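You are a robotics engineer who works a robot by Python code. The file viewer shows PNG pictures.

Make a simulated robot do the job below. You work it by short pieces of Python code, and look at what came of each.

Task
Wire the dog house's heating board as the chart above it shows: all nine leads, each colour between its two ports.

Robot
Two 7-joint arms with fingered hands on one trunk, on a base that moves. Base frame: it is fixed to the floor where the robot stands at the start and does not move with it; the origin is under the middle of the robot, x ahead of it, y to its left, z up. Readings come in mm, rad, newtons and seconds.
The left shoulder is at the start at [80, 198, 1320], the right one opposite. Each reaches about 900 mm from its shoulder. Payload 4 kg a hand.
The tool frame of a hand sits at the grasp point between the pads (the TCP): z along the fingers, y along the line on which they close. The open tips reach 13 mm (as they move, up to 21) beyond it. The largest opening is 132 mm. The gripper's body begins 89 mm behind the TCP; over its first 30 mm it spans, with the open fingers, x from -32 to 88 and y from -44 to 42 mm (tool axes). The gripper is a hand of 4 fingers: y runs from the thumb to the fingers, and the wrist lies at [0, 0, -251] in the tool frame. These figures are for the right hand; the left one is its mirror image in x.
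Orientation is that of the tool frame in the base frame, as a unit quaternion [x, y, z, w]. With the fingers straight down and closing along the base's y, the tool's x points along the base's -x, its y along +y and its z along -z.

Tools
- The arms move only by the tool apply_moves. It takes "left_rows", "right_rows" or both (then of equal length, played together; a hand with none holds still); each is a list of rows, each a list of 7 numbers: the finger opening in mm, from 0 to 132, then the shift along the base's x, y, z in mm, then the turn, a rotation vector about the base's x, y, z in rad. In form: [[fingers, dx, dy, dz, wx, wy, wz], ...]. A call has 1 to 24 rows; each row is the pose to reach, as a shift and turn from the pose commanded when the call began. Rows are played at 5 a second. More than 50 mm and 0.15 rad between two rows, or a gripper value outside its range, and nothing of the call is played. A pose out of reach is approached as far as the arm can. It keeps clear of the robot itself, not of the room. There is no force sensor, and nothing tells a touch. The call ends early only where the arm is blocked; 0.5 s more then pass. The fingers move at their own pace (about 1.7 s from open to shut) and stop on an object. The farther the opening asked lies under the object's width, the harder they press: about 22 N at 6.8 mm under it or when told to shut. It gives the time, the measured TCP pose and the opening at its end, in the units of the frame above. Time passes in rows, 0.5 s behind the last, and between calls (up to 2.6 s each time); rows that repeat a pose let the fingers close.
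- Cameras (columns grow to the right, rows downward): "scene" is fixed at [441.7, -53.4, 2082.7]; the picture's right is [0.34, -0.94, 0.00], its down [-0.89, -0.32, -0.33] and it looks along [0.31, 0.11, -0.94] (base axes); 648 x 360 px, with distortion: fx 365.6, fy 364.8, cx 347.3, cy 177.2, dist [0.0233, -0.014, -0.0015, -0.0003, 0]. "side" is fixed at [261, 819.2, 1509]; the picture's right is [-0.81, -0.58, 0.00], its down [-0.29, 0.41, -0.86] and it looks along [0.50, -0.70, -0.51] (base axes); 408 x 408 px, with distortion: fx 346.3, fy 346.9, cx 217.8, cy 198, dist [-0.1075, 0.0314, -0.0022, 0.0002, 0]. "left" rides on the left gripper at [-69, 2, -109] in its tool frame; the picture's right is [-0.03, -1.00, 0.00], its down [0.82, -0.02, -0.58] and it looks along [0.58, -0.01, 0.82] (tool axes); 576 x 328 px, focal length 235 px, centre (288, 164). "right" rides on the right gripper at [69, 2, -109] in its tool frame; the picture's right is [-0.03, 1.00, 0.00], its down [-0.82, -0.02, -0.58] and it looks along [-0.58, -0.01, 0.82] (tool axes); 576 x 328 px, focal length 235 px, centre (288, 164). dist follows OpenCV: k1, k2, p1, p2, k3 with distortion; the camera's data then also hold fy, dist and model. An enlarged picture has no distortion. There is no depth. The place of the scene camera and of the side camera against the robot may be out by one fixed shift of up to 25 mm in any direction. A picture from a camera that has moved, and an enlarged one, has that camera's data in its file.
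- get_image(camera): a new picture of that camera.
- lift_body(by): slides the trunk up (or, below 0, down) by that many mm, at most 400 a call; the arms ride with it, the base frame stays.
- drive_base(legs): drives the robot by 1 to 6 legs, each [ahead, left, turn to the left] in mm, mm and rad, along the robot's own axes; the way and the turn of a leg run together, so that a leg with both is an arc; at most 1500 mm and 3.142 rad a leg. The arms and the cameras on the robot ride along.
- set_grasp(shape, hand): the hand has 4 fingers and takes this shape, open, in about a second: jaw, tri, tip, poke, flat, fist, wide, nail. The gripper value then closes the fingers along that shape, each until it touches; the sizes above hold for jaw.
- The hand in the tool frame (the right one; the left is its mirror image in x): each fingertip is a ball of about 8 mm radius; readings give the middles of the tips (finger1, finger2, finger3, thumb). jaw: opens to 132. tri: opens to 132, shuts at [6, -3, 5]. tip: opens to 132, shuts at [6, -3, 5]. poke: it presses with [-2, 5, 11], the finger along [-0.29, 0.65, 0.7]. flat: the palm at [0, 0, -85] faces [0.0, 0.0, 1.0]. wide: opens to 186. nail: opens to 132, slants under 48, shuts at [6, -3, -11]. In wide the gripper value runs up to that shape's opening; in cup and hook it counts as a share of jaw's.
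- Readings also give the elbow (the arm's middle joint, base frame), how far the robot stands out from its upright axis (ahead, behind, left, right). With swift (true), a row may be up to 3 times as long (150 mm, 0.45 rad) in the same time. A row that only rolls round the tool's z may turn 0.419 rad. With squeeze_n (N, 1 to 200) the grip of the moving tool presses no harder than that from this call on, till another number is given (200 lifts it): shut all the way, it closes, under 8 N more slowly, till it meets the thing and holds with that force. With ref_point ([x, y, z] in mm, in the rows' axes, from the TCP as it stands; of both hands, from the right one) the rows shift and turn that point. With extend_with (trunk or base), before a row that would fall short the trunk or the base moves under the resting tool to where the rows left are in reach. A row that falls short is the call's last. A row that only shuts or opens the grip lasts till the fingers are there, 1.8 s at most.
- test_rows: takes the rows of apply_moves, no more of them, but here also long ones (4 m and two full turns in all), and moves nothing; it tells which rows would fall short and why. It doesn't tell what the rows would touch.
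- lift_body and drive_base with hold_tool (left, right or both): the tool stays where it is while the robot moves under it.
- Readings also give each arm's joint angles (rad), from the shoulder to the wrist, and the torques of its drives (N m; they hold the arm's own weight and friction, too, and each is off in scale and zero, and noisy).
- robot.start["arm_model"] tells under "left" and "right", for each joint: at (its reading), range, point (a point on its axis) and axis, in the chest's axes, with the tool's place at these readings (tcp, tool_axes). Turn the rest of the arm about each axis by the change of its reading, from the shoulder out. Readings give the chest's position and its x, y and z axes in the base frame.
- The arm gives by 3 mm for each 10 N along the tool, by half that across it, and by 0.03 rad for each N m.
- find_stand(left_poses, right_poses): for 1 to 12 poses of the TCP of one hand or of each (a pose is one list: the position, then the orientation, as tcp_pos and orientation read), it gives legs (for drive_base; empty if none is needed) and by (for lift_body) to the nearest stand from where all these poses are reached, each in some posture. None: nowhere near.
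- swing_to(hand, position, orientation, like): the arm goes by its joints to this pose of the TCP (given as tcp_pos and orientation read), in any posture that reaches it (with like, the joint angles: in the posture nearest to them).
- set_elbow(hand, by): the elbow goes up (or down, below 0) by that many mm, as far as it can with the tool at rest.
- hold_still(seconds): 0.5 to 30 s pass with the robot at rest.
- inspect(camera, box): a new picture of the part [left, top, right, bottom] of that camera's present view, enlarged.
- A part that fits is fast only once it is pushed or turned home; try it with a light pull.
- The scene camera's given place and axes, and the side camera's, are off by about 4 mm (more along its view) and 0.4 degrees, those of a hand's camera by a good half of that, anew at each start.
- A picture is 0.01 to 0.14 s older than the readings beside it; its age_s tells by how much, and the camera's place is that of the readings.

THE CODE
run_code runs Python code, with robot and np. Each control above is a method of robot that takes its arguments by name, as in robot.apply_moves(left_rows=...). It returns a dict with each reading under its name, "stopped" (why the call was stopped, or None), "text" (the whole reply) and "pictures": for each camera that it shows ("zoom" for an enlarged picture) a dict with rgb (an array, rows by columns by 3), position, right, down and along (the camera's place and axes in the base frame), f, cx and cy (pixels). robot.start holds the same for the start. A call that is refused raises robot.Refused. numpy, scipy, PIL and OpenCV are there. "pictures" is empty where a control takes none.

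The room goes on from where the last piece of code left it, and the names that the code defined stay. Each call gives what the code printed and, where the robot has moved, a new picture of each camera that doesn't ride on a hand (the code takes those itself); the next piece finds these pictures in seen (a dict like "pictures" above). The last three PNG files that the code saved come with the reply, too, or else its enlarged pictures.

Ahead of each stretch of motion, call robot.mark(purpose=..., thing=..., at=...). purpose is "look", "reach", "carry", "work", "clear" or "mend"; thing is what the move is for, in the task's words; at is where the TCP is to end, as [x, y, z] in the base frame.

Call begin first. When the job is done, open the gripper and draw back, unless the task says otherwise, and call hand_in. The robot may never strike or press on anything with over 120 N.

Request:
begin()

```text
The code runs in /workdir/runs/start0.
t: 0.0
left_tcp_pos: [424.1, 317.5, 987.7]
left_orientation: [0.0, 1.0, 0.0, 0.0]
left_grip_width: 131.8
left_shape: jaw
left_fingertips: [[-17.7, 73.9, 4.5], [18.3, 74.3, 4.7], [18.1, -74.1, 5.7], [-18.3, -74.2, 5.3]]
left_joint angles: [0.333, -0.572, 1.662, 0.951, 1.22, -2.78, 2.457]
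left_joint torques: [-1.59, 6.83, 12.57, 6.31, -0.23, 0.04, -0.08]
left_elbow: [152.8, 221.2, 1132.8]
right_tcp_pos: [384.8, -52.9, 985.3]
right_orientation: [0.0, 1.0, 0.001, 0.002]
right_grip_width: 132.0
right_shape: jaw
right_fingertips: [[18.0, 74.2, 5.3], [-17.1, 73.9, 4.2], [-18.1, -75.1, 5.1], [17.7, -73.5, 4.7]]
right_joint angles: [-0.442, -0.703, 1.662, 1.108, 1.847, 2.861, 0.717]
right_joint torques: [-0.74, 5.66, 13.29, 4.85, 0.07, 0.17, 0.04]
right_elbow: [126.3, -176.8, 1127.2]
trunk travel left (down, up): [-729.0, 111.0]
robot x, y, heading: [-3.9, 1.5, -0.002]
stands out: [519.0, 275.0, 400.0, 319.0]
chest position: [1.9, -0.3, 1320.4]
chest axes: [[1.0, 0.0, -0.0014], [0.0, 1.0, -0.0005], [0.0014, 0.0005, 1.0]]
at 0 s; pictures: scene, side
```

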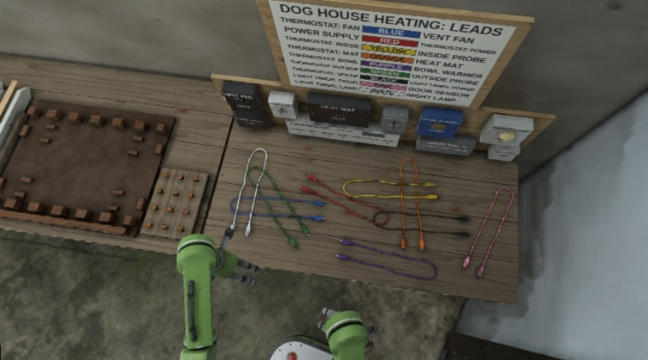

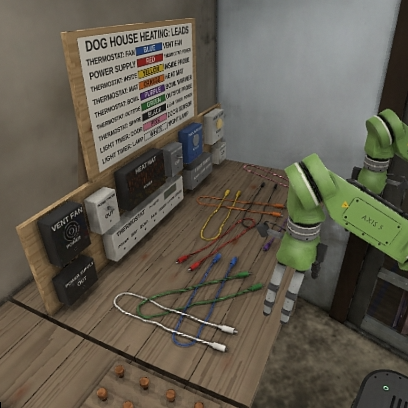

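```python
import numpy as np, cv2, json
from PIL import Image
print(robot.start.keys())
print({k:v for k,v in robot.start.items() if k not in('pictures','text')})
for c,p in robot.start['pictures'].items():
    print(c,{k:(v if k!='rgb' else v.shape) for k,v in p.items()})
r=robot.inspect(camera='scene',box=[260,0,530,115]); print(r['text'])
Image.fromarray(r['pictures']['zoom']['rgb']).save('a.png')
r=robot.inspect(camera='scene',box=[210,70,390,160]); 
Image.fromarray(r['pictures']['zoom']['rgb']).save('b.png')
r=robot.inspect(camera='scene',box=[370,85,550,175]); 
Image.fromarray(r['pictures']['zoom']['rgb']).save('c.png')
print({k:(v if k!='rgb' else v.shape) for k,v in r['pictures']['zoom'].items()})
```

```text
dict_keys(['stopped', 'text', 't', 'left_tcp_pos', 'left_orientation', 'left_grip_width', 'left_shape', 'left_fingertips', 'left_joint angles', 'left_joint torques', 'left_elbow', 'right_tcp_pos', 'right_orientation', 'right_grip_width', 'right_shape', 'right_fingertips', 'right_joint angles', 'right_joint torques', 'right_elbow', 'trunk travel left (down, up)', 'robot x, y, heading', 'stands out', 'chest position', 'chest axes', 'pictures', 'arm_model'])
{'stopped': None, 't': 0.0, 'left_tcp_pos': [424.1, 317.5, 987.7], 'left_orientation': [0.0, 1.0, 0.0, 0.0], 'left_grip_width': 131.8, 'left_shape': 'jaw', 'left_fingertips': [[-17.7, 73.9, 4.5], [18.3, 74.3, 4.7], [18.1, -74.1, 5.7], [-18.3, -74.2, 5.3]], 'left_joint angles': [0.333, -0.572, 1.662, 0.951, 1.22, -2.78, 2.457], 'left_joint torques': [-1.59, 6.83, 12.57, 6.31, -0.23, 0.04, -0.08], 'left_elbow': [152.8, 221.2, 1132.8], 'right_tcp_pos': [384.8, -52.9, 985.3], 'right_orientation': [0.0, 1.0, 0.001, 0.002], 'right_grip_width': 132.0, 'right_shape': 'jaw', 'right_fingertips': [[18.0, 74.2, 5.3],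 [-17.1, 73.9, 4.2], [-18.1, -75.1, 5.1], [17.7, -73.5, 4.7]], 'right_joint angles': [-0.442, -0.703, 1.662, 1.108, 1.847, 2.861, 0.717], 'right_joint torques': [-0.74, 5.66, 13.29, 4.85, 0.07, 0.17, 0.04], 'right_elbow': [126.3, -176.8, 1127.2], 'trunk travel left (down, up)': [-729.0, 111.0], 'robot x, y, heading': [-3.9, 1.5, -0.002], 'stands out': [519.0, 275.0, 400.0, 319.0], 'chest position': [1.9, -0.3, 1320.4], 'chest axes': [[1.0, 0.0, -0.0014], [0.0, 1.0, -0.0005], [0.0014, 0.0005, 1.0]], 'arm_model': {'left': {'at': [0.33336, -0.57177, 1.6612, 0.95155, 1.22068, -2.78083, 2.45812], 'range': [[-1.8675, 1.8675], [-1.15192, 2.16421], [-0.45379, 1.65806], [0.03491, 2.56563], [-2.86234, 2.86234], [-2.86234, 2.86234], [-3.00197, 3.00197]], 'point': [[78.1, 196.8, 100.4], [78.2, 196.9, 0.3], [-7.5, 167.2, -141.0], [149.0, 221.4, -186.6], [246.7, 255.2, -174.4], [421.3, 315.7, -80.1], [421.5, 315.8, -150.1]], 'axis': [[-0.0014, -0.0005, 1.0], [0.3272, -0.945, 0.0], [0.3272, -0.945, 0.0], [0.3272, -0.945, 0.0], [-0.8419, -0.2915, -0.4542], [-0.673, -0.5474, 0.4974], [-0.0028, -0.0015, 1.0]], 'slides': [False, False, False, False, False, False, False], 'tcp': [422.0, 316.1, -331.5], 'tool_axes': [[-1.0, 0.0003, -0.0028], [0.0003, 1.0, 0.0015], [0.0028, 0.0015, -1.0]]}, 'right': {'at': [-0.44157, -0.70389, 1.66086, 1.10776, 1.84673, 2.86025, 0.7175], 'range': [[-1.8675, 1.8675], [-1.15192, 2.16421], [-0.45379, 1.65806], [0.03491, 2.56563], [-2.86234, 2.86234], [-2.86234, 2.86234], [-3.00197, 3.00197]], 'point': [[78.1, -198.2, 100.2], [78.2, -198.2, 0.1], [-19.9, -244.6, -128.0], [123.1, -177.0, -195.1], [216.2, -133.0, -180.4], [381.3, -55.0, -81.7], [381.6, -54.8, -151.7]], 'axis': [[0.0014, 0.0005, -1.0], [0.4273, -0.9041, 0.0001], [0.4273, -0.9041, 0.0001], [0.4273, -0.9041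, 0.0001], [0.7954, 0.376, 0.4754], [0.6552, 0.5706, -0.4952], [0.0054, 0.0025, -1.0]], 'slides': [False, False, False, False, False, False, False], 'tcp': [382.6, -54.3, -333.1], 'tool_axes': [[-1.0, 0.0, -0.0054], [0.0, 1.0, 0.0025], [0.0054, 0.0025, -1.0]]}}}
scene {'position': array([ 441.7,  -53.4, 2082.7]), 'right': array([ 0.3398, -0.9405,  0.    ]), 'down': array([-0.8866, -0.3203, -0.3337]), 'along': array([ 0.3138,  0.1134, -0.9427]), 'f': 365.6, 'cx': 347.3, 'cy': 177.2, 'fy': 364.8, 'dist': array([ 0.0233, -0.014 , -0.0015, -0.0003,  0.    ]), 'model': 'radial', 'age_s': 0.076, 'rgb': (360, 648, 3)}
right {'position': array([ 315.2,  -52.6, 1093.5]), 'right': array([0.0264, 0.9997, 0.0024]), 'down': array([ 0.8144, -0.0229,  0.5799]), 'along': array([ 0.5797, -0.0133, -0.8147]), 'f': 235.2, 'cx': 288.0, 'cy': 164.0, 'age_s': 0.045, 'rgb': (328, 576, 3)}
left {'position': array([ 492.7,  318.9, 1096. ]), 'right': array([ 0.0237, -0.9997, -0.0015]), 'down': array([-0.8163, -0.0202,  0.5772]), 'along': array([-0.577 , -0.0124, -0.8166]), 'f': 235.2, 'cx': 288.0, 'cy': 164.0, 'age_s': 0.034, 'rgb': (328, 576, 3)}
side {'position': array([ 261. ,  819.2, 1509. ]), 'right': array([-0.8136, -0.5814,  0.    ]), 'down': array([-0.2943,  0.4118, -0.8625]), 'along': array([ 0.5014, -0.7017, -0.5061]), 'f': 346.3, 'cx': 217.8, 'cy': 198.0, 'fy': 346.9, 'dist': array([-0.1075,  0.0314, -0.0022,  0.0002,  0.    ]), 'model': 'radial', 'age_s': 0.081, 'rgb': (408, 408, 3)}
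2.41 times; it has an f, cx and cy of its own
{'position': array([ 441.7,  -53.4, 2082.7]), 'right': array([ 0.3398, -0.9405,  0.    ]), 'down': array([-0.8866, -0.3203, -0.3337]), 'along': array([ 0.3138,  0.1134, -0.9427]), 'f': 1323.7, 'cx': -82.2, 'cy': 350.1, 'age_s': 0.076, 'rgb': (359, 648, 3)}
at 0 s; pictures: a.png, b.png, c.png
```

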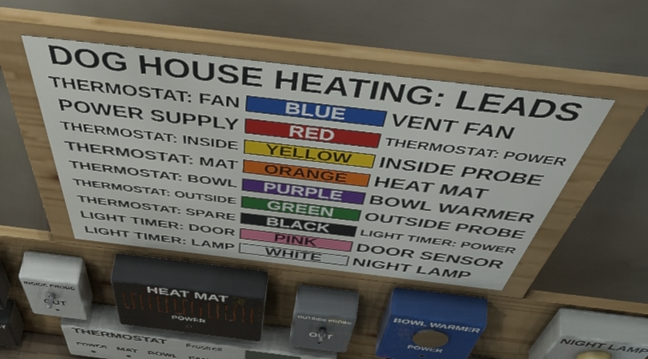

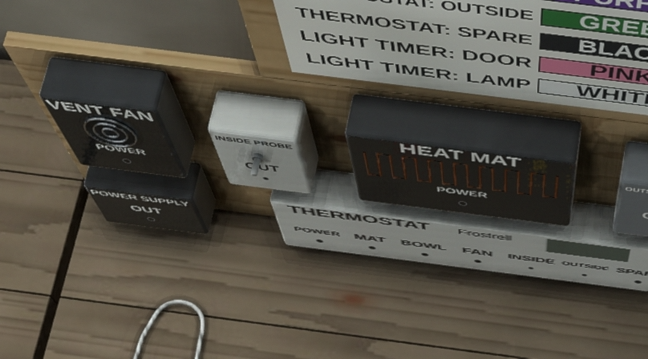

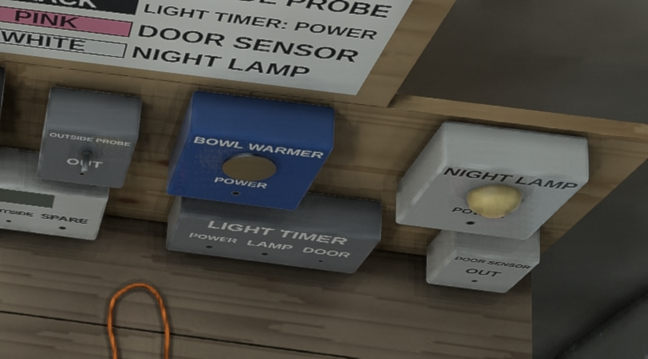

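```python
def Z(cam,box,fn=None):
    r=robot.inspect(camera=cam,box=box); p=r['pictures']['zoom']
    if fn: Image.fromarray(p['rgb']).save(fn)
    return p
Z('scene',[205,140,385,260],'a.png');Z('scene',[300,150,480,280],'b.png');Z('scene',[400,170,540,300],'c.png')
```

```text
at 0 s; pictures: a.png, b.png, c.png
```

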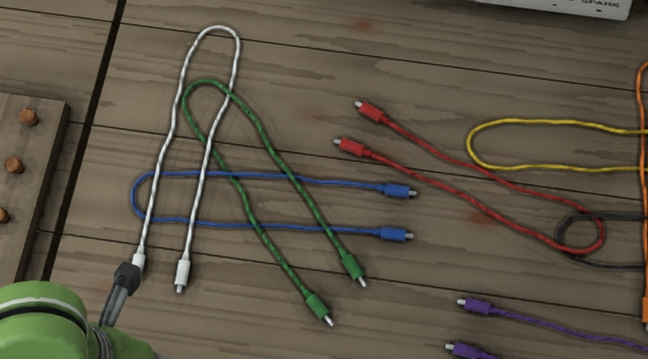

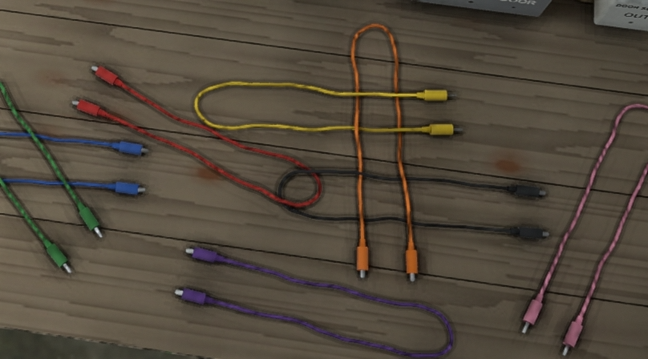

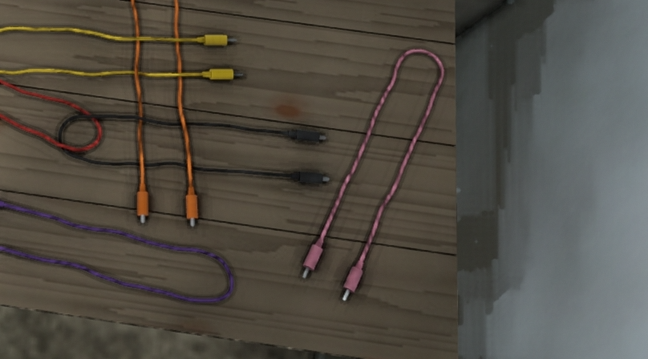

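```python
Z('side',[30,170,150,320],'a.png');Z('side',[100,120,230,270],'b.png');Z('side',[160,240,280,360],'c.png')
```

```text
at 0 s; pictures: a.png, b.png, c.png
```

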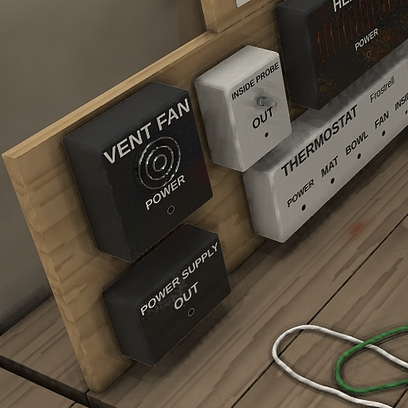

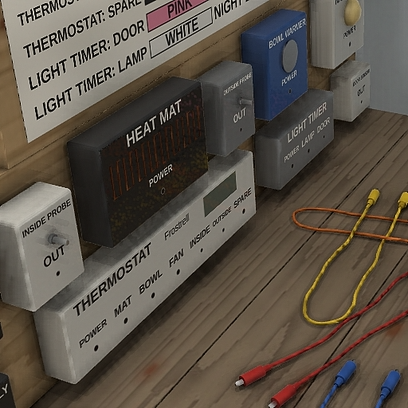

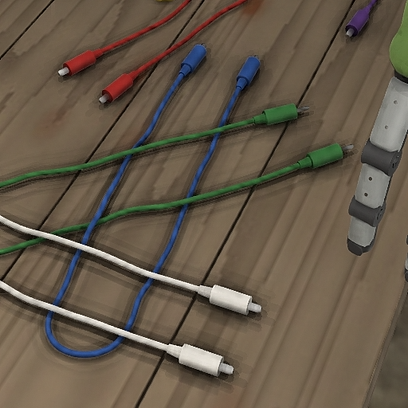

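```python
for c,fn in (('left','a.png'),('right','b.png')):
    r=robot.get_image(camera=c); Image.fromarray(r['pictures'][c]['rgb']).save(fn)
print(r['text'])
```

```text
taken
at 0 s; pictures: a.png, b.png
```

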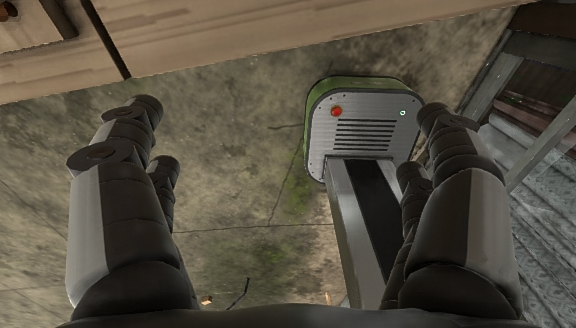

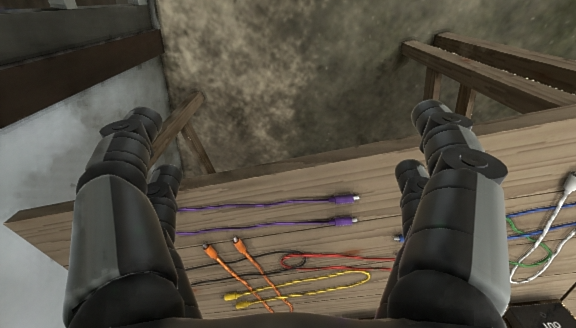

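```python
def ray(p,u,v):
    if 'dist' in p and p.get('dist') is not None and np.any(p['dist']):
        K=np.array([[p['f'],0,p['cx']],[0,p.get('fy',p['f']),p['cy']],[0,0,1]])
        x,y=cv2.undistortPoints(np.array([[[u,v]]],float),K,np.array(p['dist']))[0,0]
    else:
        x=(u-p['cx'])/p['f'];y=(v-p['cy'])/p.get('fy',p['f'])
    d=np.array(p['along'])+x*np.array(p['right'])+y*np.array(p['down'])
    return np.array(p['position'],float),d/np.linalg.norm(d)
def proj(p,X):
    X=np.atleast_2d(X)-np.array(p['position'])
    c=np.stack([X@p['right'],X@p['down'],X@p['along']],1)
    x=c[:,0]/c[:,2];y=c[:,1]/c[:,2]
    if 'dist' in p and p.get('dist') is not None and np.any(p['dist']):
        k1,k2,p1,p2,k3=p['dist'];r2=x*x+y*y;k=1+k1*r2+k2*r2*r2+k3*r2**3
        x,y=x*k+2*p1*x*y+p2*(r2+2*x*x),y*k+p1*(r2+2*y*y)+2*p2*x*y
    return np.stack([p['cx']+p['f']*x,p['cy']+p.get('fy',p['f'])*y],1)
def tri(rays):
    A=np.zeros((3,3));b=np.zeros(3)
    for o,d in rays:
        M=np.eye(3)-np.outer(d,d);A+=M;b+=M@o
    X=np.linalg.solve(A,b)
    return X,[np.linalg.norm(np.cross(X-o,d)) for o,d in rays]
def onz(p,u,v,z):
    o,d=ray(p,u,v);return o+d*(z-o[2])/d[2]
ZZ={}
ZZ['s1']=Z('scene',[210,80,318,140],'a.png')
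ZZ['s2']=Z('scene',[305,95,413,155],'b.png')
ZZ['s3']=Z('scene',[412,105,520,165],'c.png')
for k in ZZ: print(k,ZZ[k]['rgb'].shape,ZZ[k]['f'])
```

```text
s1 (359, 648, 3) 2188.3
s2 (359, 648, 3) 2188.3
s3 (359, 648, 3) 2185.2
at 0 s; pictures: a.png, b.png, c.png
```

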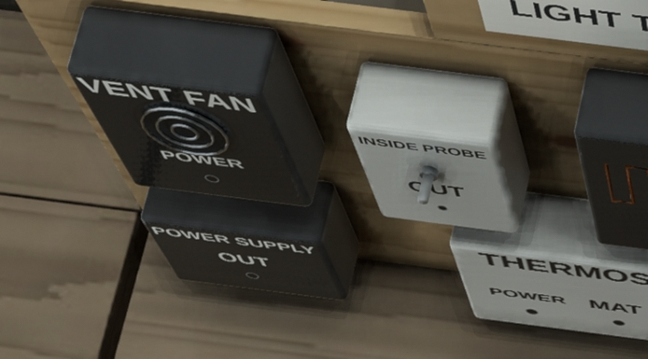

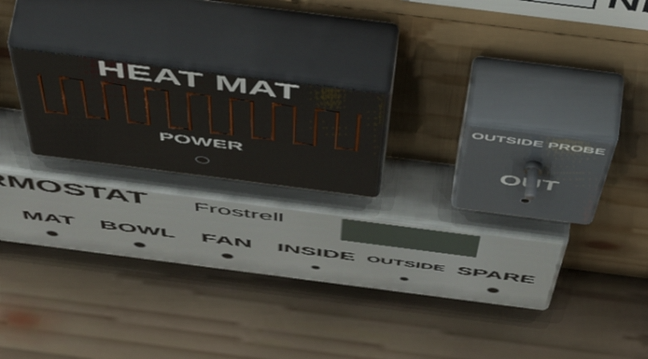

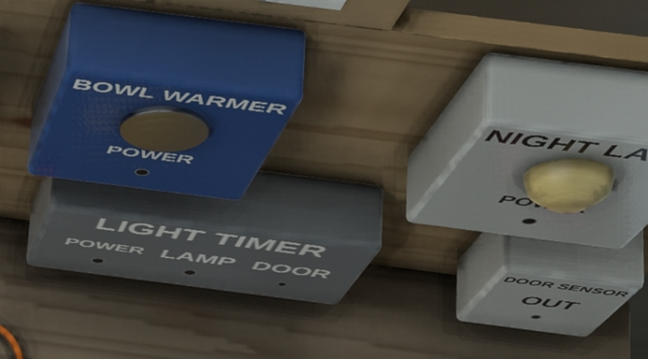

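```python
ZZ['d1']=Z('side',[45,220,125,300],'a.png')
ZZ['d2']=Z('side',[115,180,185,250],'b.png')
ZZ['d3']=Z('side',[165,125,235,195],'c.png')
for k in ZZ: print(k,ZZ[k]['rgb'].shape,ZZ[k]['f'])
```

```text
s1 (359, 648, 3) 2188.3
s2 (359, 648, 3) 2188.3
s3 (359, 648, 3) 2185.2
d1 (408, 408, 3) 1647.4
d2 (408, 408, 3) 1982.4
d3 (408, 408, 3) 2008.3
at 0 s; pictures: a.png, b.png, c.png
```

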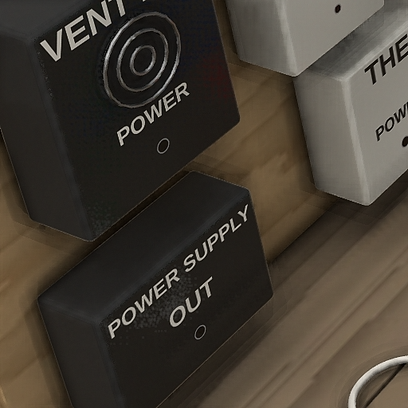

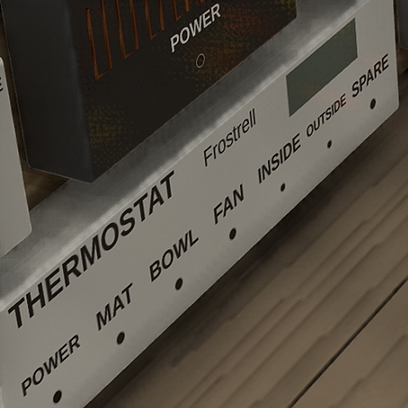

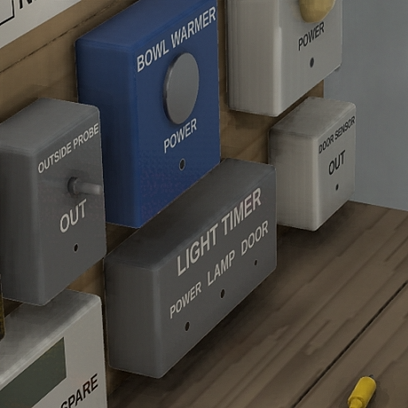

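```python
obs={
'fan':[('s1',211.5,178.5),('d1',163,146)],
'psu':[('s1',252,275),('d1',200,332)],
'inprobe':[('s1',442.5,208),('d1',338,8.5)],
't_power':[('s1',531.5,311.5),('d2',57,396.5)],
't_mat':[('s2',52,233),('d2',121,338)],
't_bowl':[('s2',139.5,244.5),('d2',178.5,284)],
't_fan':[('s2',227,256),('d2',232.5,234)],
't_inside':[('s2',315.5,267),('d2',282.5,187)],
't_outside':[('s2',404,278.5),('d2',329,144)],
't_spare':[('s2',492.5,290),('d2',373,104)],
'mat':[('s2',202.5,159.5),('d2',200,60.5)],
'outprobe':[('s2',525,200.5),('d3',75,247.5)],
'bowl':[('s3',142,172.5),('d3',181.5,164.5)],
'l_power':[('s3',97.5,260.5),('d3',187,326)],
'l_lamp':[('s3',189.5,272),('d3',222,293.5)],
'l_door':[('s3',282,284),('d3',255.5,262.5)],
'lamp':[('s3',528.5,221),('d3',311.5,62)],
'door':[('s3',536,317),('d3',337,187)],
}
P0={}
for k,o in obs.items():
    X,e=tri([ray(ZZ[a],u,v) for a,u,v in o]);P0[k]=X
    print(k,X.round(1),np.round(e,1))
ZZ['sp1']=Z('scene',[218,190,326,250],'a.png')
ZZ['dp1']=Z('side',[195,290,265,360],'b.png')
ZZ['dp2']=Z('side',[172,232,252,302],'c.png')
```

```text
fan [920.7 490.1 982. ] [1.6 1.6]
psu [920.2 497.2 859.9] [1.7 1.7]
inprobe [947.9 358.3 982. ] [1.4 1.4]
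t_power [956.1 323.5 859.7] [1.4 1.4]
t_mat [967.2 269.6 859.5] [1. 1.]
t_bowl [978.5 216.  859.2] [1.1 1.1]
t_fan [989.4 162.4 859.2] [1. 1.]
t_inside [1000.7  108.5  859.3] [0.9 0.9]
t_outside [1011.9   54.7  859. ] [0.8 0.8]
t_spare [1022.7    1.1  859. ] [0.4 0.4]
mat [986.5 174.5 981.3] [0.9 0.9]
outprobe [1023.7   -4.5  981.1] [0.8 0.8]
bowl [1052.7 -144.3  980.4] [0.4 0.4]
l_power [1053.1 -144.6  858.7] [0.3 0.3]
l_lamp [1064.9 -199.6  858.3] [0.2 0.2]
l_door [1076.2 -254.7  858.3] [0. 0.]
lamp [1096.  -353.7  980.7] [0.1 0.1]
door [1107.2 -404.9  857.8] [0.3 0.3]
at 0 s; pictures: a.png, b.png, c.png
```

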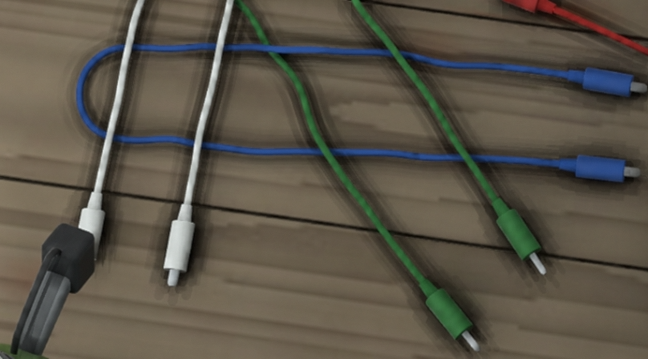

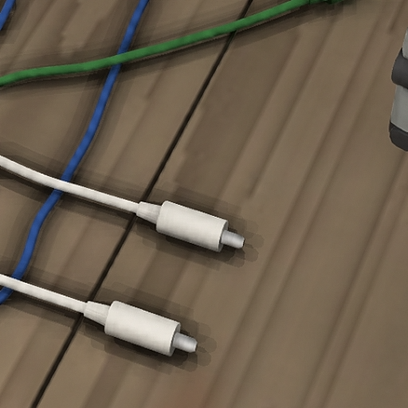

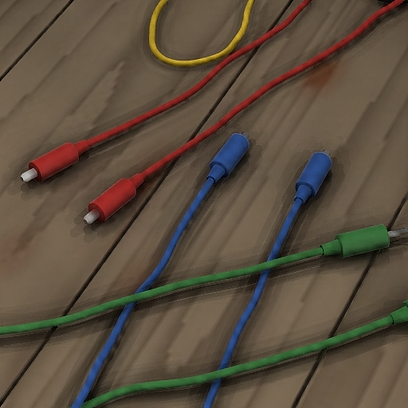

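```python
o={'w2 tip':[('sp1',172,285),('dp1',243,242)],
'w2 front':[('sp1',176,266),('dp1',224,236)],
'w2 rear':[('sp1',183,222),('dp1',161,216)],
'w2 boot':[('sp1',186,205),('dp1',137,208)],
'b1 rear':[('sp1',584,79),('dp2',220,169)],
'b1 front':[('sp1',631,86),('dp2',240,140)],
'b2 rear':[('sp1',577,167),('dp2',305,188)],
'b2 front':[('sp1',624,171),('dp2',322,158)],
'g1 rear':[('sp1',507,215),('dp2',339,246)],
'g1 front':[('sp1',531,252),('dp2',386,237)],
}
for k,v in o.items():
    X,e=tri([ray(ZZ[a],u,vv) for a,u,vv in v]);print(k,X.round(1),np.round(e,1))
A=np.array(list(P0.values()))
c=A.mean(0);u,s,vt=np.linalg.svd(A-c);print(s,vt)
n=vt[2]*np.sign(vt[2][0]);print(n,np.arctan2(n[1],n[0]))
print(json.dumps(robot.start['arm_model'])[:100])
print(robot.start['text'])
```

```text
w2 tip [536.4 351.5 818.2] [1.7 1.7]
w2 front [546.1 353.6 817.9] [0.4 0.4]
w2 rear [572.2 361.1 818.6] [1.7 1.7]
w2 boot [582.4 363.8 818.9] [2.2 2.2]
b1 rear [732.2 171.5 820.2] [1.4 1.4]
b1 front [737.6 143.4 820.8] [1.4 1.4]
b2 rear [681.3 155.8 820. ] [1.9 1.9]
b2 front [687.8 128.5 820.9] [1.4 1.4]
g1 rear [640.3 183.9 818.4] [1.3 1.3]
g1 front [623.8 162.1 818.2] [0.2 0.2]
[1.15271331e+03 2.43860819e+02 6.70619544e-01] [[ 0.20337546 -0.97897387 -0.01576647]
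 [ 0.0019033   0.01649827 -0.99986208]
 [ 0.97909897  0.2033174   0.00521863]]
[0.97909897 0.2033174  0.00521863] 0.2047477313111507
{"left": {"at": [0.33336, -0.57177, 1.6612, 0.95155, 1.22068, -2.78083, 2.45812], "range": [[-1.8675
t: 0.0
left_tcp_pos: [424.1, 317.5, 987.7]
left_orientation: [0.0, 1.0, 0.0, 0.0]
left_grip_width: 131.8
left_shape: jaw
left_fingertips: [[-17.7, 73.9, 4.5], [18.3, 74.3, 4.7], [18.1, -74.1, 5.7], [-18.3, -74.2, 5.3]]
left_joint angles: [0.333, -0.572, 1.662, 0.951, 1.22, -2.78, 2.457]
left_joint torques: [-1.59, 6.83, 12.57, 6.31, -0.23, 0.04, -0.08]
left_elbow: [152.8, 221.2, 1132.8]
right_tcp_pos: [384.8, -52.9, 985.3]
right_orientation: [0.0, 1.0, 0.001, 0.002]
right_grip_width: 132.0
right_shape: jaw
right_fingertips: [[18.0, 74.2, 5.3], [-17.1, 73.9, 4.2], [-18.1, -75.1, 5.1], [17.7, -73.5, 4.7]]
right_joint angles: [-0.442, -0.703, 1.662, 1.108, 1.847, 2.861, 0.717]
right_joint torques: [-0.74, 5.66, 13.29, 4.85, 0.07, 0.17, 0.04]
right_elbow: [126.3, -176.8, 1127.2]
trunk travel left (down, up): [-729.0, 111.0]
robot x, y, heading: [-3.9, 1.5, -0.002]
stands out: [519.0, 275.0, 400.0, 319.0]
chest position: [1.9, -0.3, 1320.4]
chest axes: [[1.0, 0.0, -0.0014], [0.0, 1.0, -0.0005], [0.0014, 0.0005, 1.0]]
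at 0 s; pictures: none, as the robot has not moved
```

```python
ZZ['sp2']=Z('scene',[295,162,403,222],'a.png')
ZZ['sp3']=Z('scene',[370,172,478,232],'b.png')
ZZ['sp4']=Z('scene',[390,222,498,282],'c.png')
```

```text
at 0 s; pictures: a.png, b.png, c.png
```

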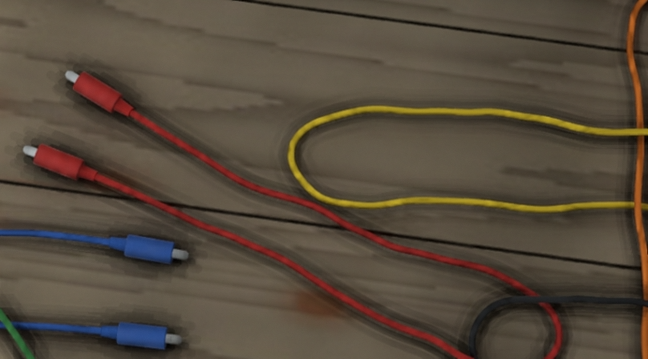

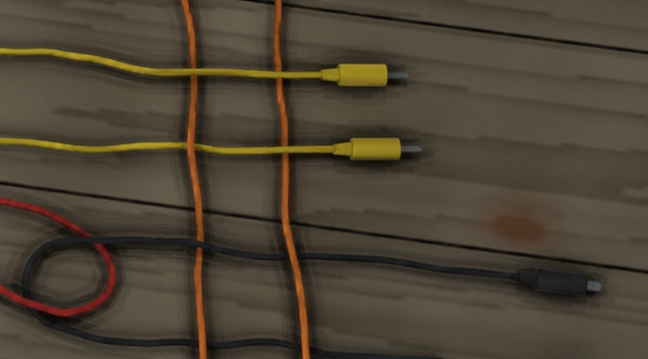

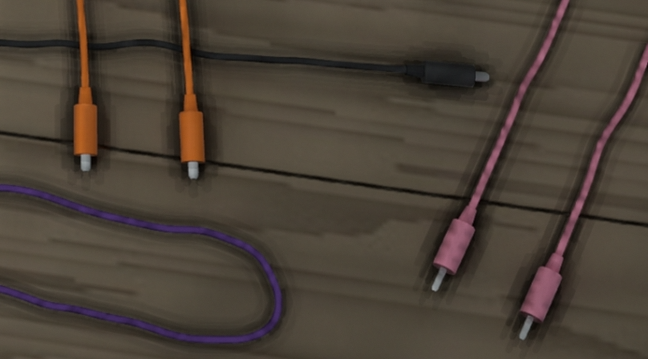

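```python
ZZ['sp5']=Z('scene',[325,225,433,285],'a.png')
ZZ['r1']=Z('right',[190,180,382,320],'b.png')
ZZ['dp3']=Z('side',[215,165,300,260],'c.png')
```

```text
at 0 s; pictures: a.png, b.png, c.png
```

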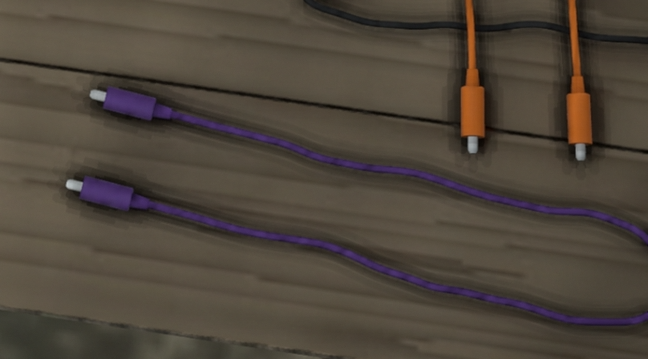

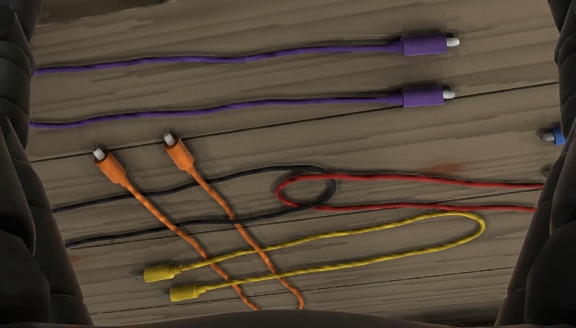

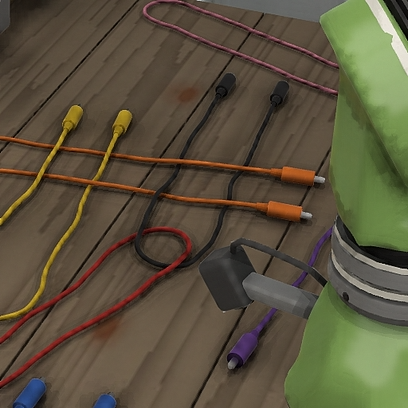

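```python
def big(p,fn,box=None,k=2):
    im=Image.fromarray(p['rgb'])
    if box: im=im.crop(box)
    im.resize((int(im.width*k),int(im.height*k)),Image.BICUBIC).save(fn)
p=Z('side',[212,185,280,240]);big(p,'a.png')
p=Z('side',[160,275,228,343]);big(p,'b.png')
p=Z('right',[230,235,326,300]);big(p,'c.png',k=1.6)
# plugs seen by the scene camera and by the right hand camera
o={'p1 tip':[('sp5',90,94),('r1',455,94)],
'p2 tip':[('sp5',66,184),('r1',459,41)],
'p1 rear':[('sp5',155,109),('r1',403,98)],
'p2 rear':[('sp5',132,199),('r1',403,46)],
'o1 tip':[('sp5',473,152),('r1',167,135),('dp3',312,216)],
'o2 tip':[('sp5',580,159),('r1',97,151),('dp3',325,181)],
}
for k,v in o.items():
    a=onz(ZZ[v[0][0]],v[0][1],v[0][2],819)
    b=onz(ZZ[v[1][0]],v[1][1],v[1][2],819)
    X,e=tri([ray(ZZ[a],u,vv) for a,u,vv in v[:2]]);print(k,a.round(1),b.round(1),X.round(1),np.round(e,1))
```

```text
p1 tip [634.4  43.4 819. ] [632.8  59.4 819. ] [631.5  50.6 822.1] [7.8 7.8]
p2 tip [581.7  38.6 819. ] [579.3  54.4 819. ] [578.6  45.7 822.3] [7.8 7.8]
p1 rear [639.    5.3 819. ] [636.1  21.4 819. ] [637.2  13.3 819.5] [8.2 8.2]
p2 rear [5.866e+02 4.000e-01 8.190e+02] [582.9  16.7 819. ] [584.6   8.5 819.2] [8.4 8.4]
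o1 tip [ 677.7 -174.1  819. ] [ 674.1 -160.2  819. ] [ 680.3 -168.6  813.3] [6.2 6.2]
o2 tip [ 694.7 -232.7  819. ] [ 692.7 -219.9  819. ] [ 697.7 -228.2  814.3] [5.6 5.6]
at 0 s; pictures: a.png, b.png, c.png
```

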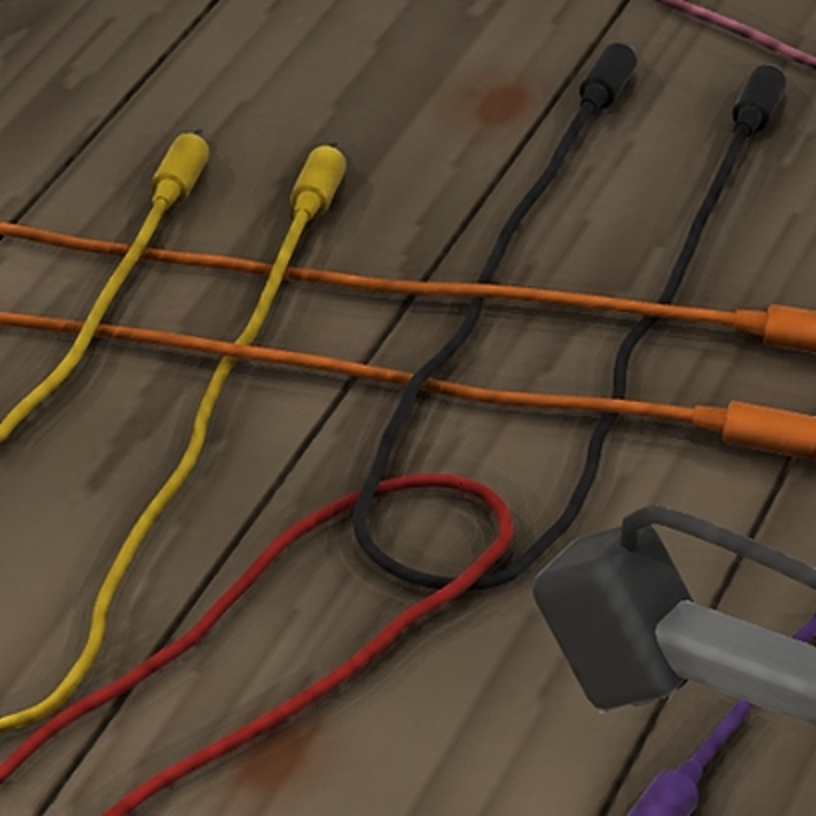

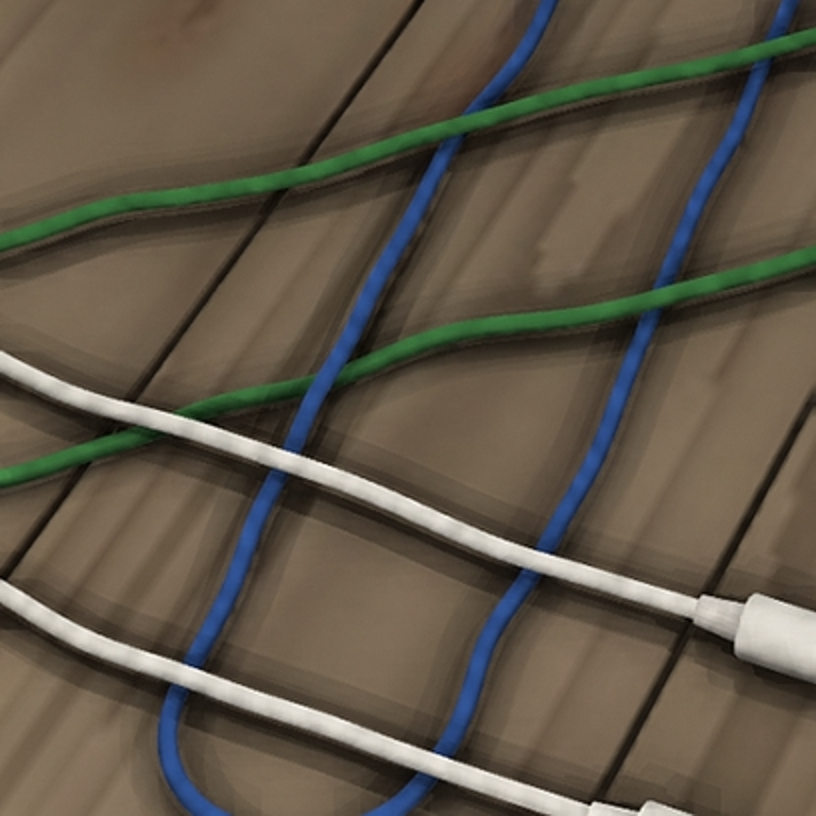

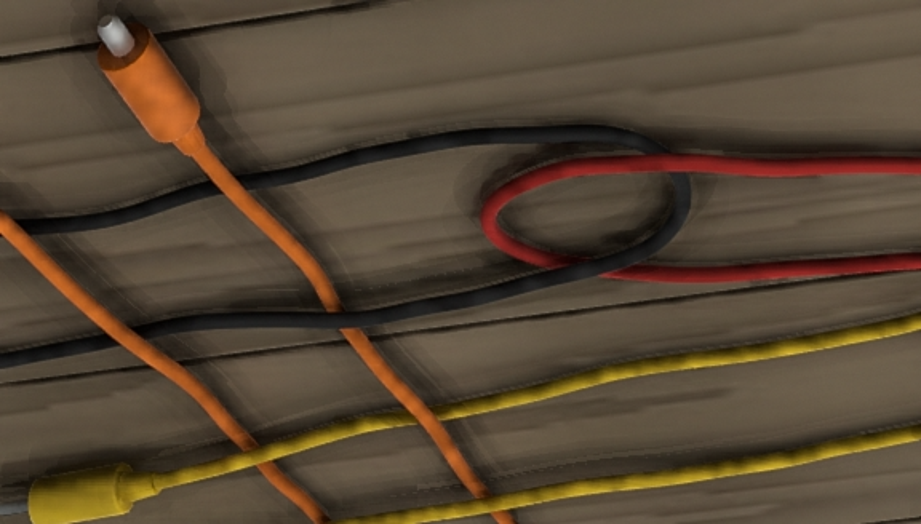

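```python
from scipy.spatial.transform import Rotation as Rot
S=robot.start['pictures']
TH=0.2047
U=np.array([np.cos(TH),np.sin(TH),0]);V=np.array([-np.sin(TH),np.cos(TH),0]);W=np.array([0,0,1.])
RB=np.stack([U,V,W],1)
def uvz(X): return np.asarray(X)@RB
def xyz(q): return np.asarray(q,float)@RB.T
SH=np.array([-3,15,0.])
for nm,uv in dict(front_l=(100,232),front_m=(300,272),front_r=(518,303),back_r=(518,165),junction=(205,225)).items():
    print(nm,uvz(onz(S['scene'],*uv,812)+SH).round())
for z in (200,300):
    print('base',z,[onz(S['left'],*uv,z).round() for uv in [(315,85),(365,76),(415,95),(305,150),(325,157),(395,160)]])
print('legs',[uvz(onz(S['right'],*uv,0)).round() for uv in [(197,95),(405,42),(437,35)]])
pl={
'white1':('sp1',(93,210),None),
'white2':('sp1',(183,222),(176,266)),
'blue1':('sp1',(584,79),(631,86)),'blue2':('sp1',(577,167),(624,171)),
'green1':('sp1',(507,215),(531,252)),'green2':('sp1',(434,294),(462,331)),
'red1':('sp2',(118,102),(78,80)),'red2':('sp2',(80,169),(37,154)),
'yellow1':('sp3',(339,75),(387,75)),'yellow2':('sp3',(352,149),(400,149)),
'black1':('sp3',(538,280),(586,286)),'black2':('sp4',(426,73),(474,76)),
'orange1':('sp4',(86,105),(86,152)),'orange2':('sp4',(191,112),(193,160)),
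'pink1':('sp4',(463,224),(445,268)),'pink2':('sp4',(549,271),(532,316)),
'purple1':('sp5',(155,109),(106,98)),'purple2':('sp5',(132,199),(83,188))}
PL0={}
for k,(z,a,b) in pl.items():
    if b is None: continue
    A=uvz(onz(ZZ[z],*a,819)+SH);B=uvz(onz(ZZ[z],*b,819)+SH);d=B-A
    PL0[k]=((A+B)/2,np.arctan2(d[1],d[0]))
    print(k,((A+B)/2).round(),round(np.degrees(np.arctan2(d[1],d[0]))),round(np.linalg.norm(d),1))
for k in P0: print(k,uvz(P0[k]+SH).round(1))
Image.fromarray(S['side']['rgb']).resize((1020,1020),Image.BICUBIC).save('a.png')
Image.fromarray(S['scene']['rgb']).resize((1296,720),Image.BICUBIC).save('b.png')
```

```text
front_l [544. 758. 812.]
front_m [508.  47. 812.]
front_r [ 512. -678.  812.]
back_r [1004. -684.  812.]
junction [619. 406. 812.]
base 200 [array([227., 212., 200.]), array([264.,  31., 200.]), array([ 198., -177.,  200.]), array([-62., 231., 200.]), array([-97., 137., 200.]), array([-106., -187.,  200.])]
base 300 [array([256., 224., 300.]), array([289.,  63., 300.]), array([ 231., -122.,  300.]), array([  0., 241., 300.]), array([-31., 158., 300.]), array([ -39., -130.,  300.])]
legs [array([ 568., -617.,    0.]), array([561., 327.,   0.]), array([564., 454.,   0.])]
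white2 [619. 251. 819.] -176 26.0
blue1 [751.  20. 819.] -91 28.6
blue2 [698.  15. 819.] -87 27.9
green1 [653.  56. 819.] -138 26.4
green2 [602.  88. 819.] -133 27.4
red1 [846.  68. 819.] 68 28.9
red2 [798.  84. 819.] 78 28.2
yellow1 [ 879. -367.  819.] -82 29.2
yellow2 [ 833. -378.  819.] -82 28.9
black1 [ 767. -492.  819.] -89 28.1
black2 [ 713. -498.  819.] -85 27.8
orange1 [ 652. -291.  819.] -175 27.0
orange2 [ 656. -352.  819.] -173 27.5
pink1 [ 615. -503.  819.] 160 27.6
pink2 [ 596. -552.  819.] 161 27.6
purple1 [628. -95. 819.] 86 28.9
purple2 [576. -89. 819.] 86 28.5
fan [1001.2  308.   982. ]
psu [1002.2  315.1  859.9]
inprobe [1001.   173.5  982. ]
t_power [1002.   137.7  859.7]
t_mat [1001.9   82.7  859.5]
t_bowl [1002.1   27.9  859.2]
t_fan [1001.9  -26.8  859.2]
t_inside [1002.   -81.9  859.3]
t_outside [1002.  -136.8  859. ]
t_spare [1001.7 -191.5  859. ]
mat [1001.5  -14.3  981.3]
outprobe [1001.5 -197.2  981.1]
bowl [1001.5 -340.   980.4]
l_power [1001.9 -340.4  858.7]
l_lamp [1002.2 -396.6  858.3]
l_door [1002.  -452.8  858.3]
lamp [1001.3 -553.8  980.7]
door [1001.9 -606.2  857.8]
at 0 s; pictures: a.png, b.png
```

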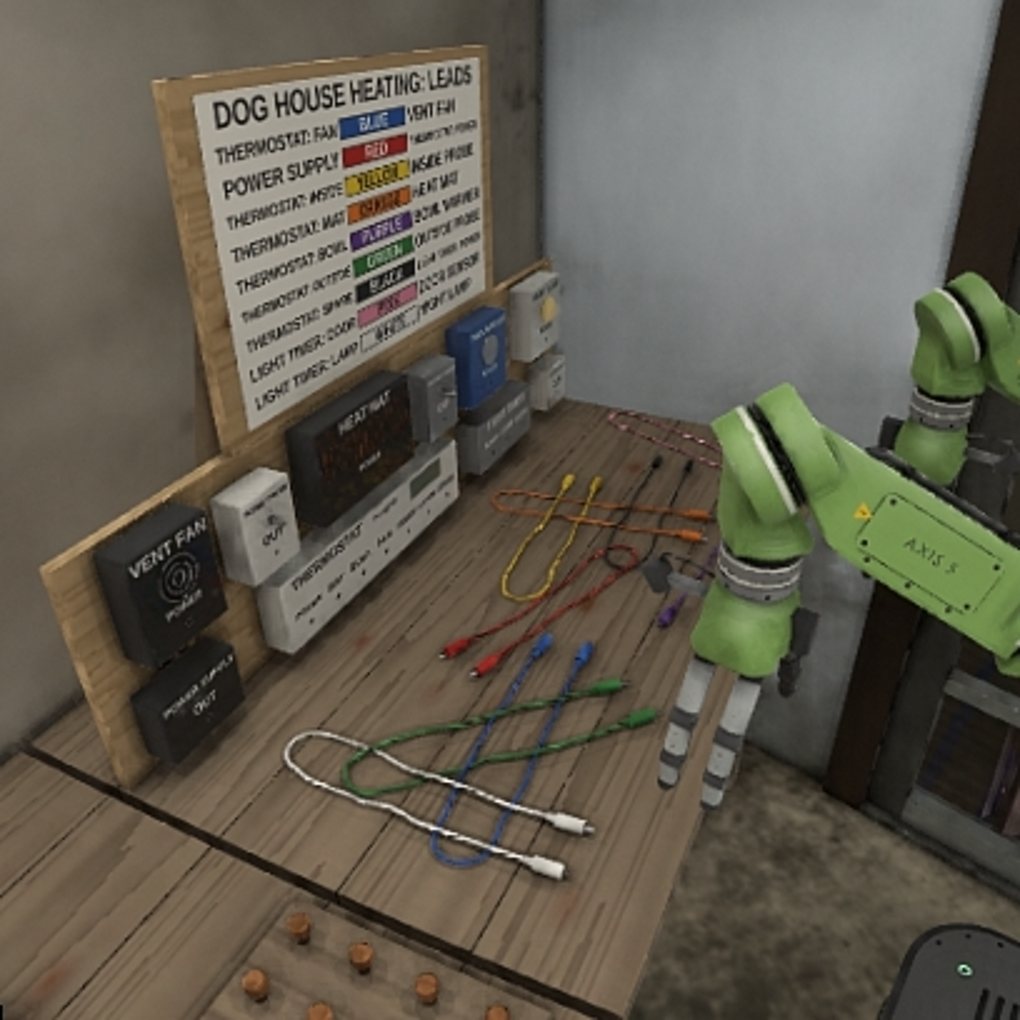

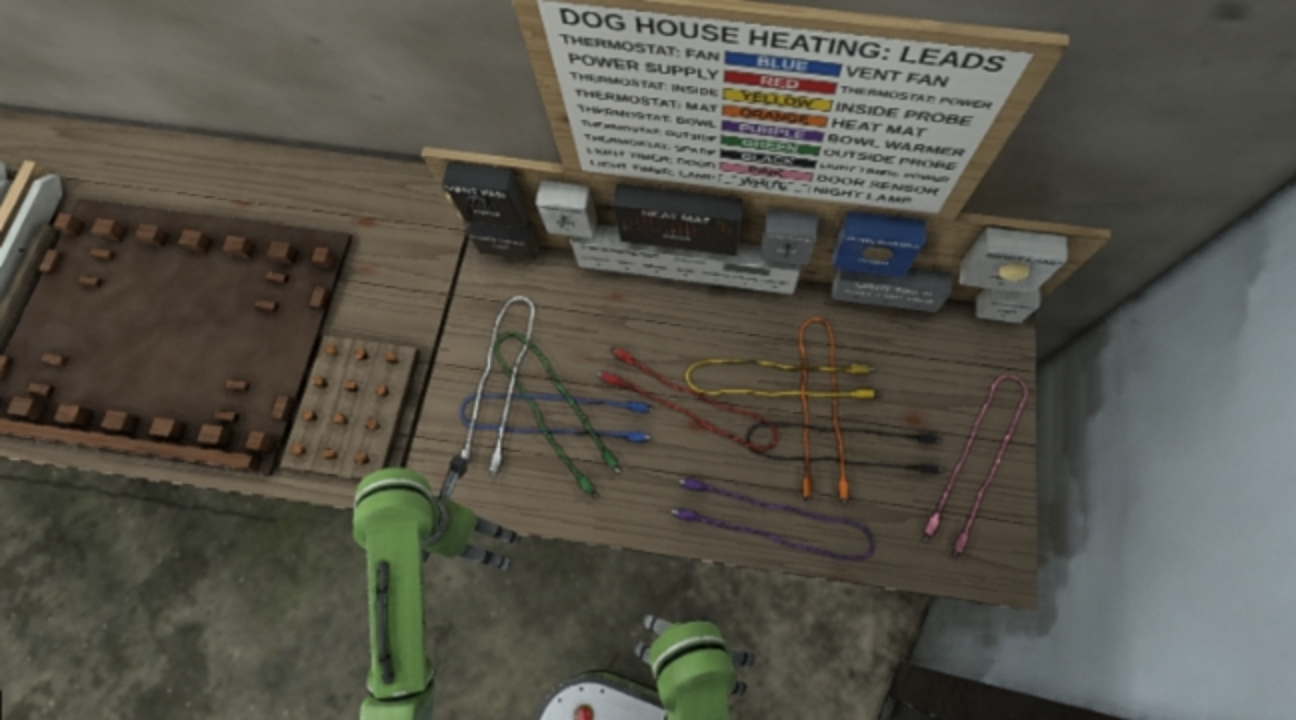

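```python
robot.mark(purpose='reach',thing='red lead plug',at=xyz([846,68,900]).tolist())
r=robot.set_grasp(shape='nail',hand='left');print(r['text'])
p=Z('side',[235,190,355,340]);big(p,'a.png')
r=robot.get_image(camera='left');big(r['pictures']['left'],'b.png',k=1.5)
p=Z('scene',[165,215,280,300]);big(p,'c.png',k=1.5)
```

```text
t: 0.9
left_tcp_pos: [424.2, 317.7, 988.0]
left_orientation: [0.0, 1.0, 0.0, 0.0]
left_grip_width: 131.8
left_shape: nail
left_fingertips: [[-17.7, 73.9, 4.5], [18.3, 74.3, 4.7], [18.1, -74.1, 5.7], [-18.3, -74.2, 5.3]]
left_joint angles: [0.333, -0.571, 1.663, 0.948, 1.222, -2.782, 2.459]
left_joint torques: [-1.58, 6.95, 12.57, 6.07, -0.22, 0.0, -0.09]
left_elbow: [152.8, 221.2, 1132.8]
right_tcp_pos: [384.9, -52.7, 985.5]
right_orientation: [0.0, 1.0, 0.001, 0.001]
right_grip_width: 132.0
right_shape: jaw
right_fingertips: [[18.0, 74.2, 5.3], [-17.1, 73.9, 4.2], [-18.1, -75.1, 5.1], [17.7, -73.5, 4.7]]
right_joint angles: [-0.442, -0.703, 1.663, 1.103, 1.845, 2.862, 0.716]
right_joint torques: [-0.67, 5.73, 13.21, 5.19, 0.1, 0.12, 0.03]
right_elbow: [126.3, -176.8, 1127.2]
trunk travel left (down, up): [-729.0, 111.0]
robot x, y, heading: [-3.9, 1.5, -0.002]
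stands out: [520.0, 275.0, 401.0, 319.0]
chest position: [1.9, -0.3, 1320.4]
chest axes: [[1.0, 0.0, -0.0013], [0.0, 1.0, -0.0005], [0.0013, 0.0005, 1.0]]
at 1 s; pictures: scene, side, a.png, b.png, c.png
```

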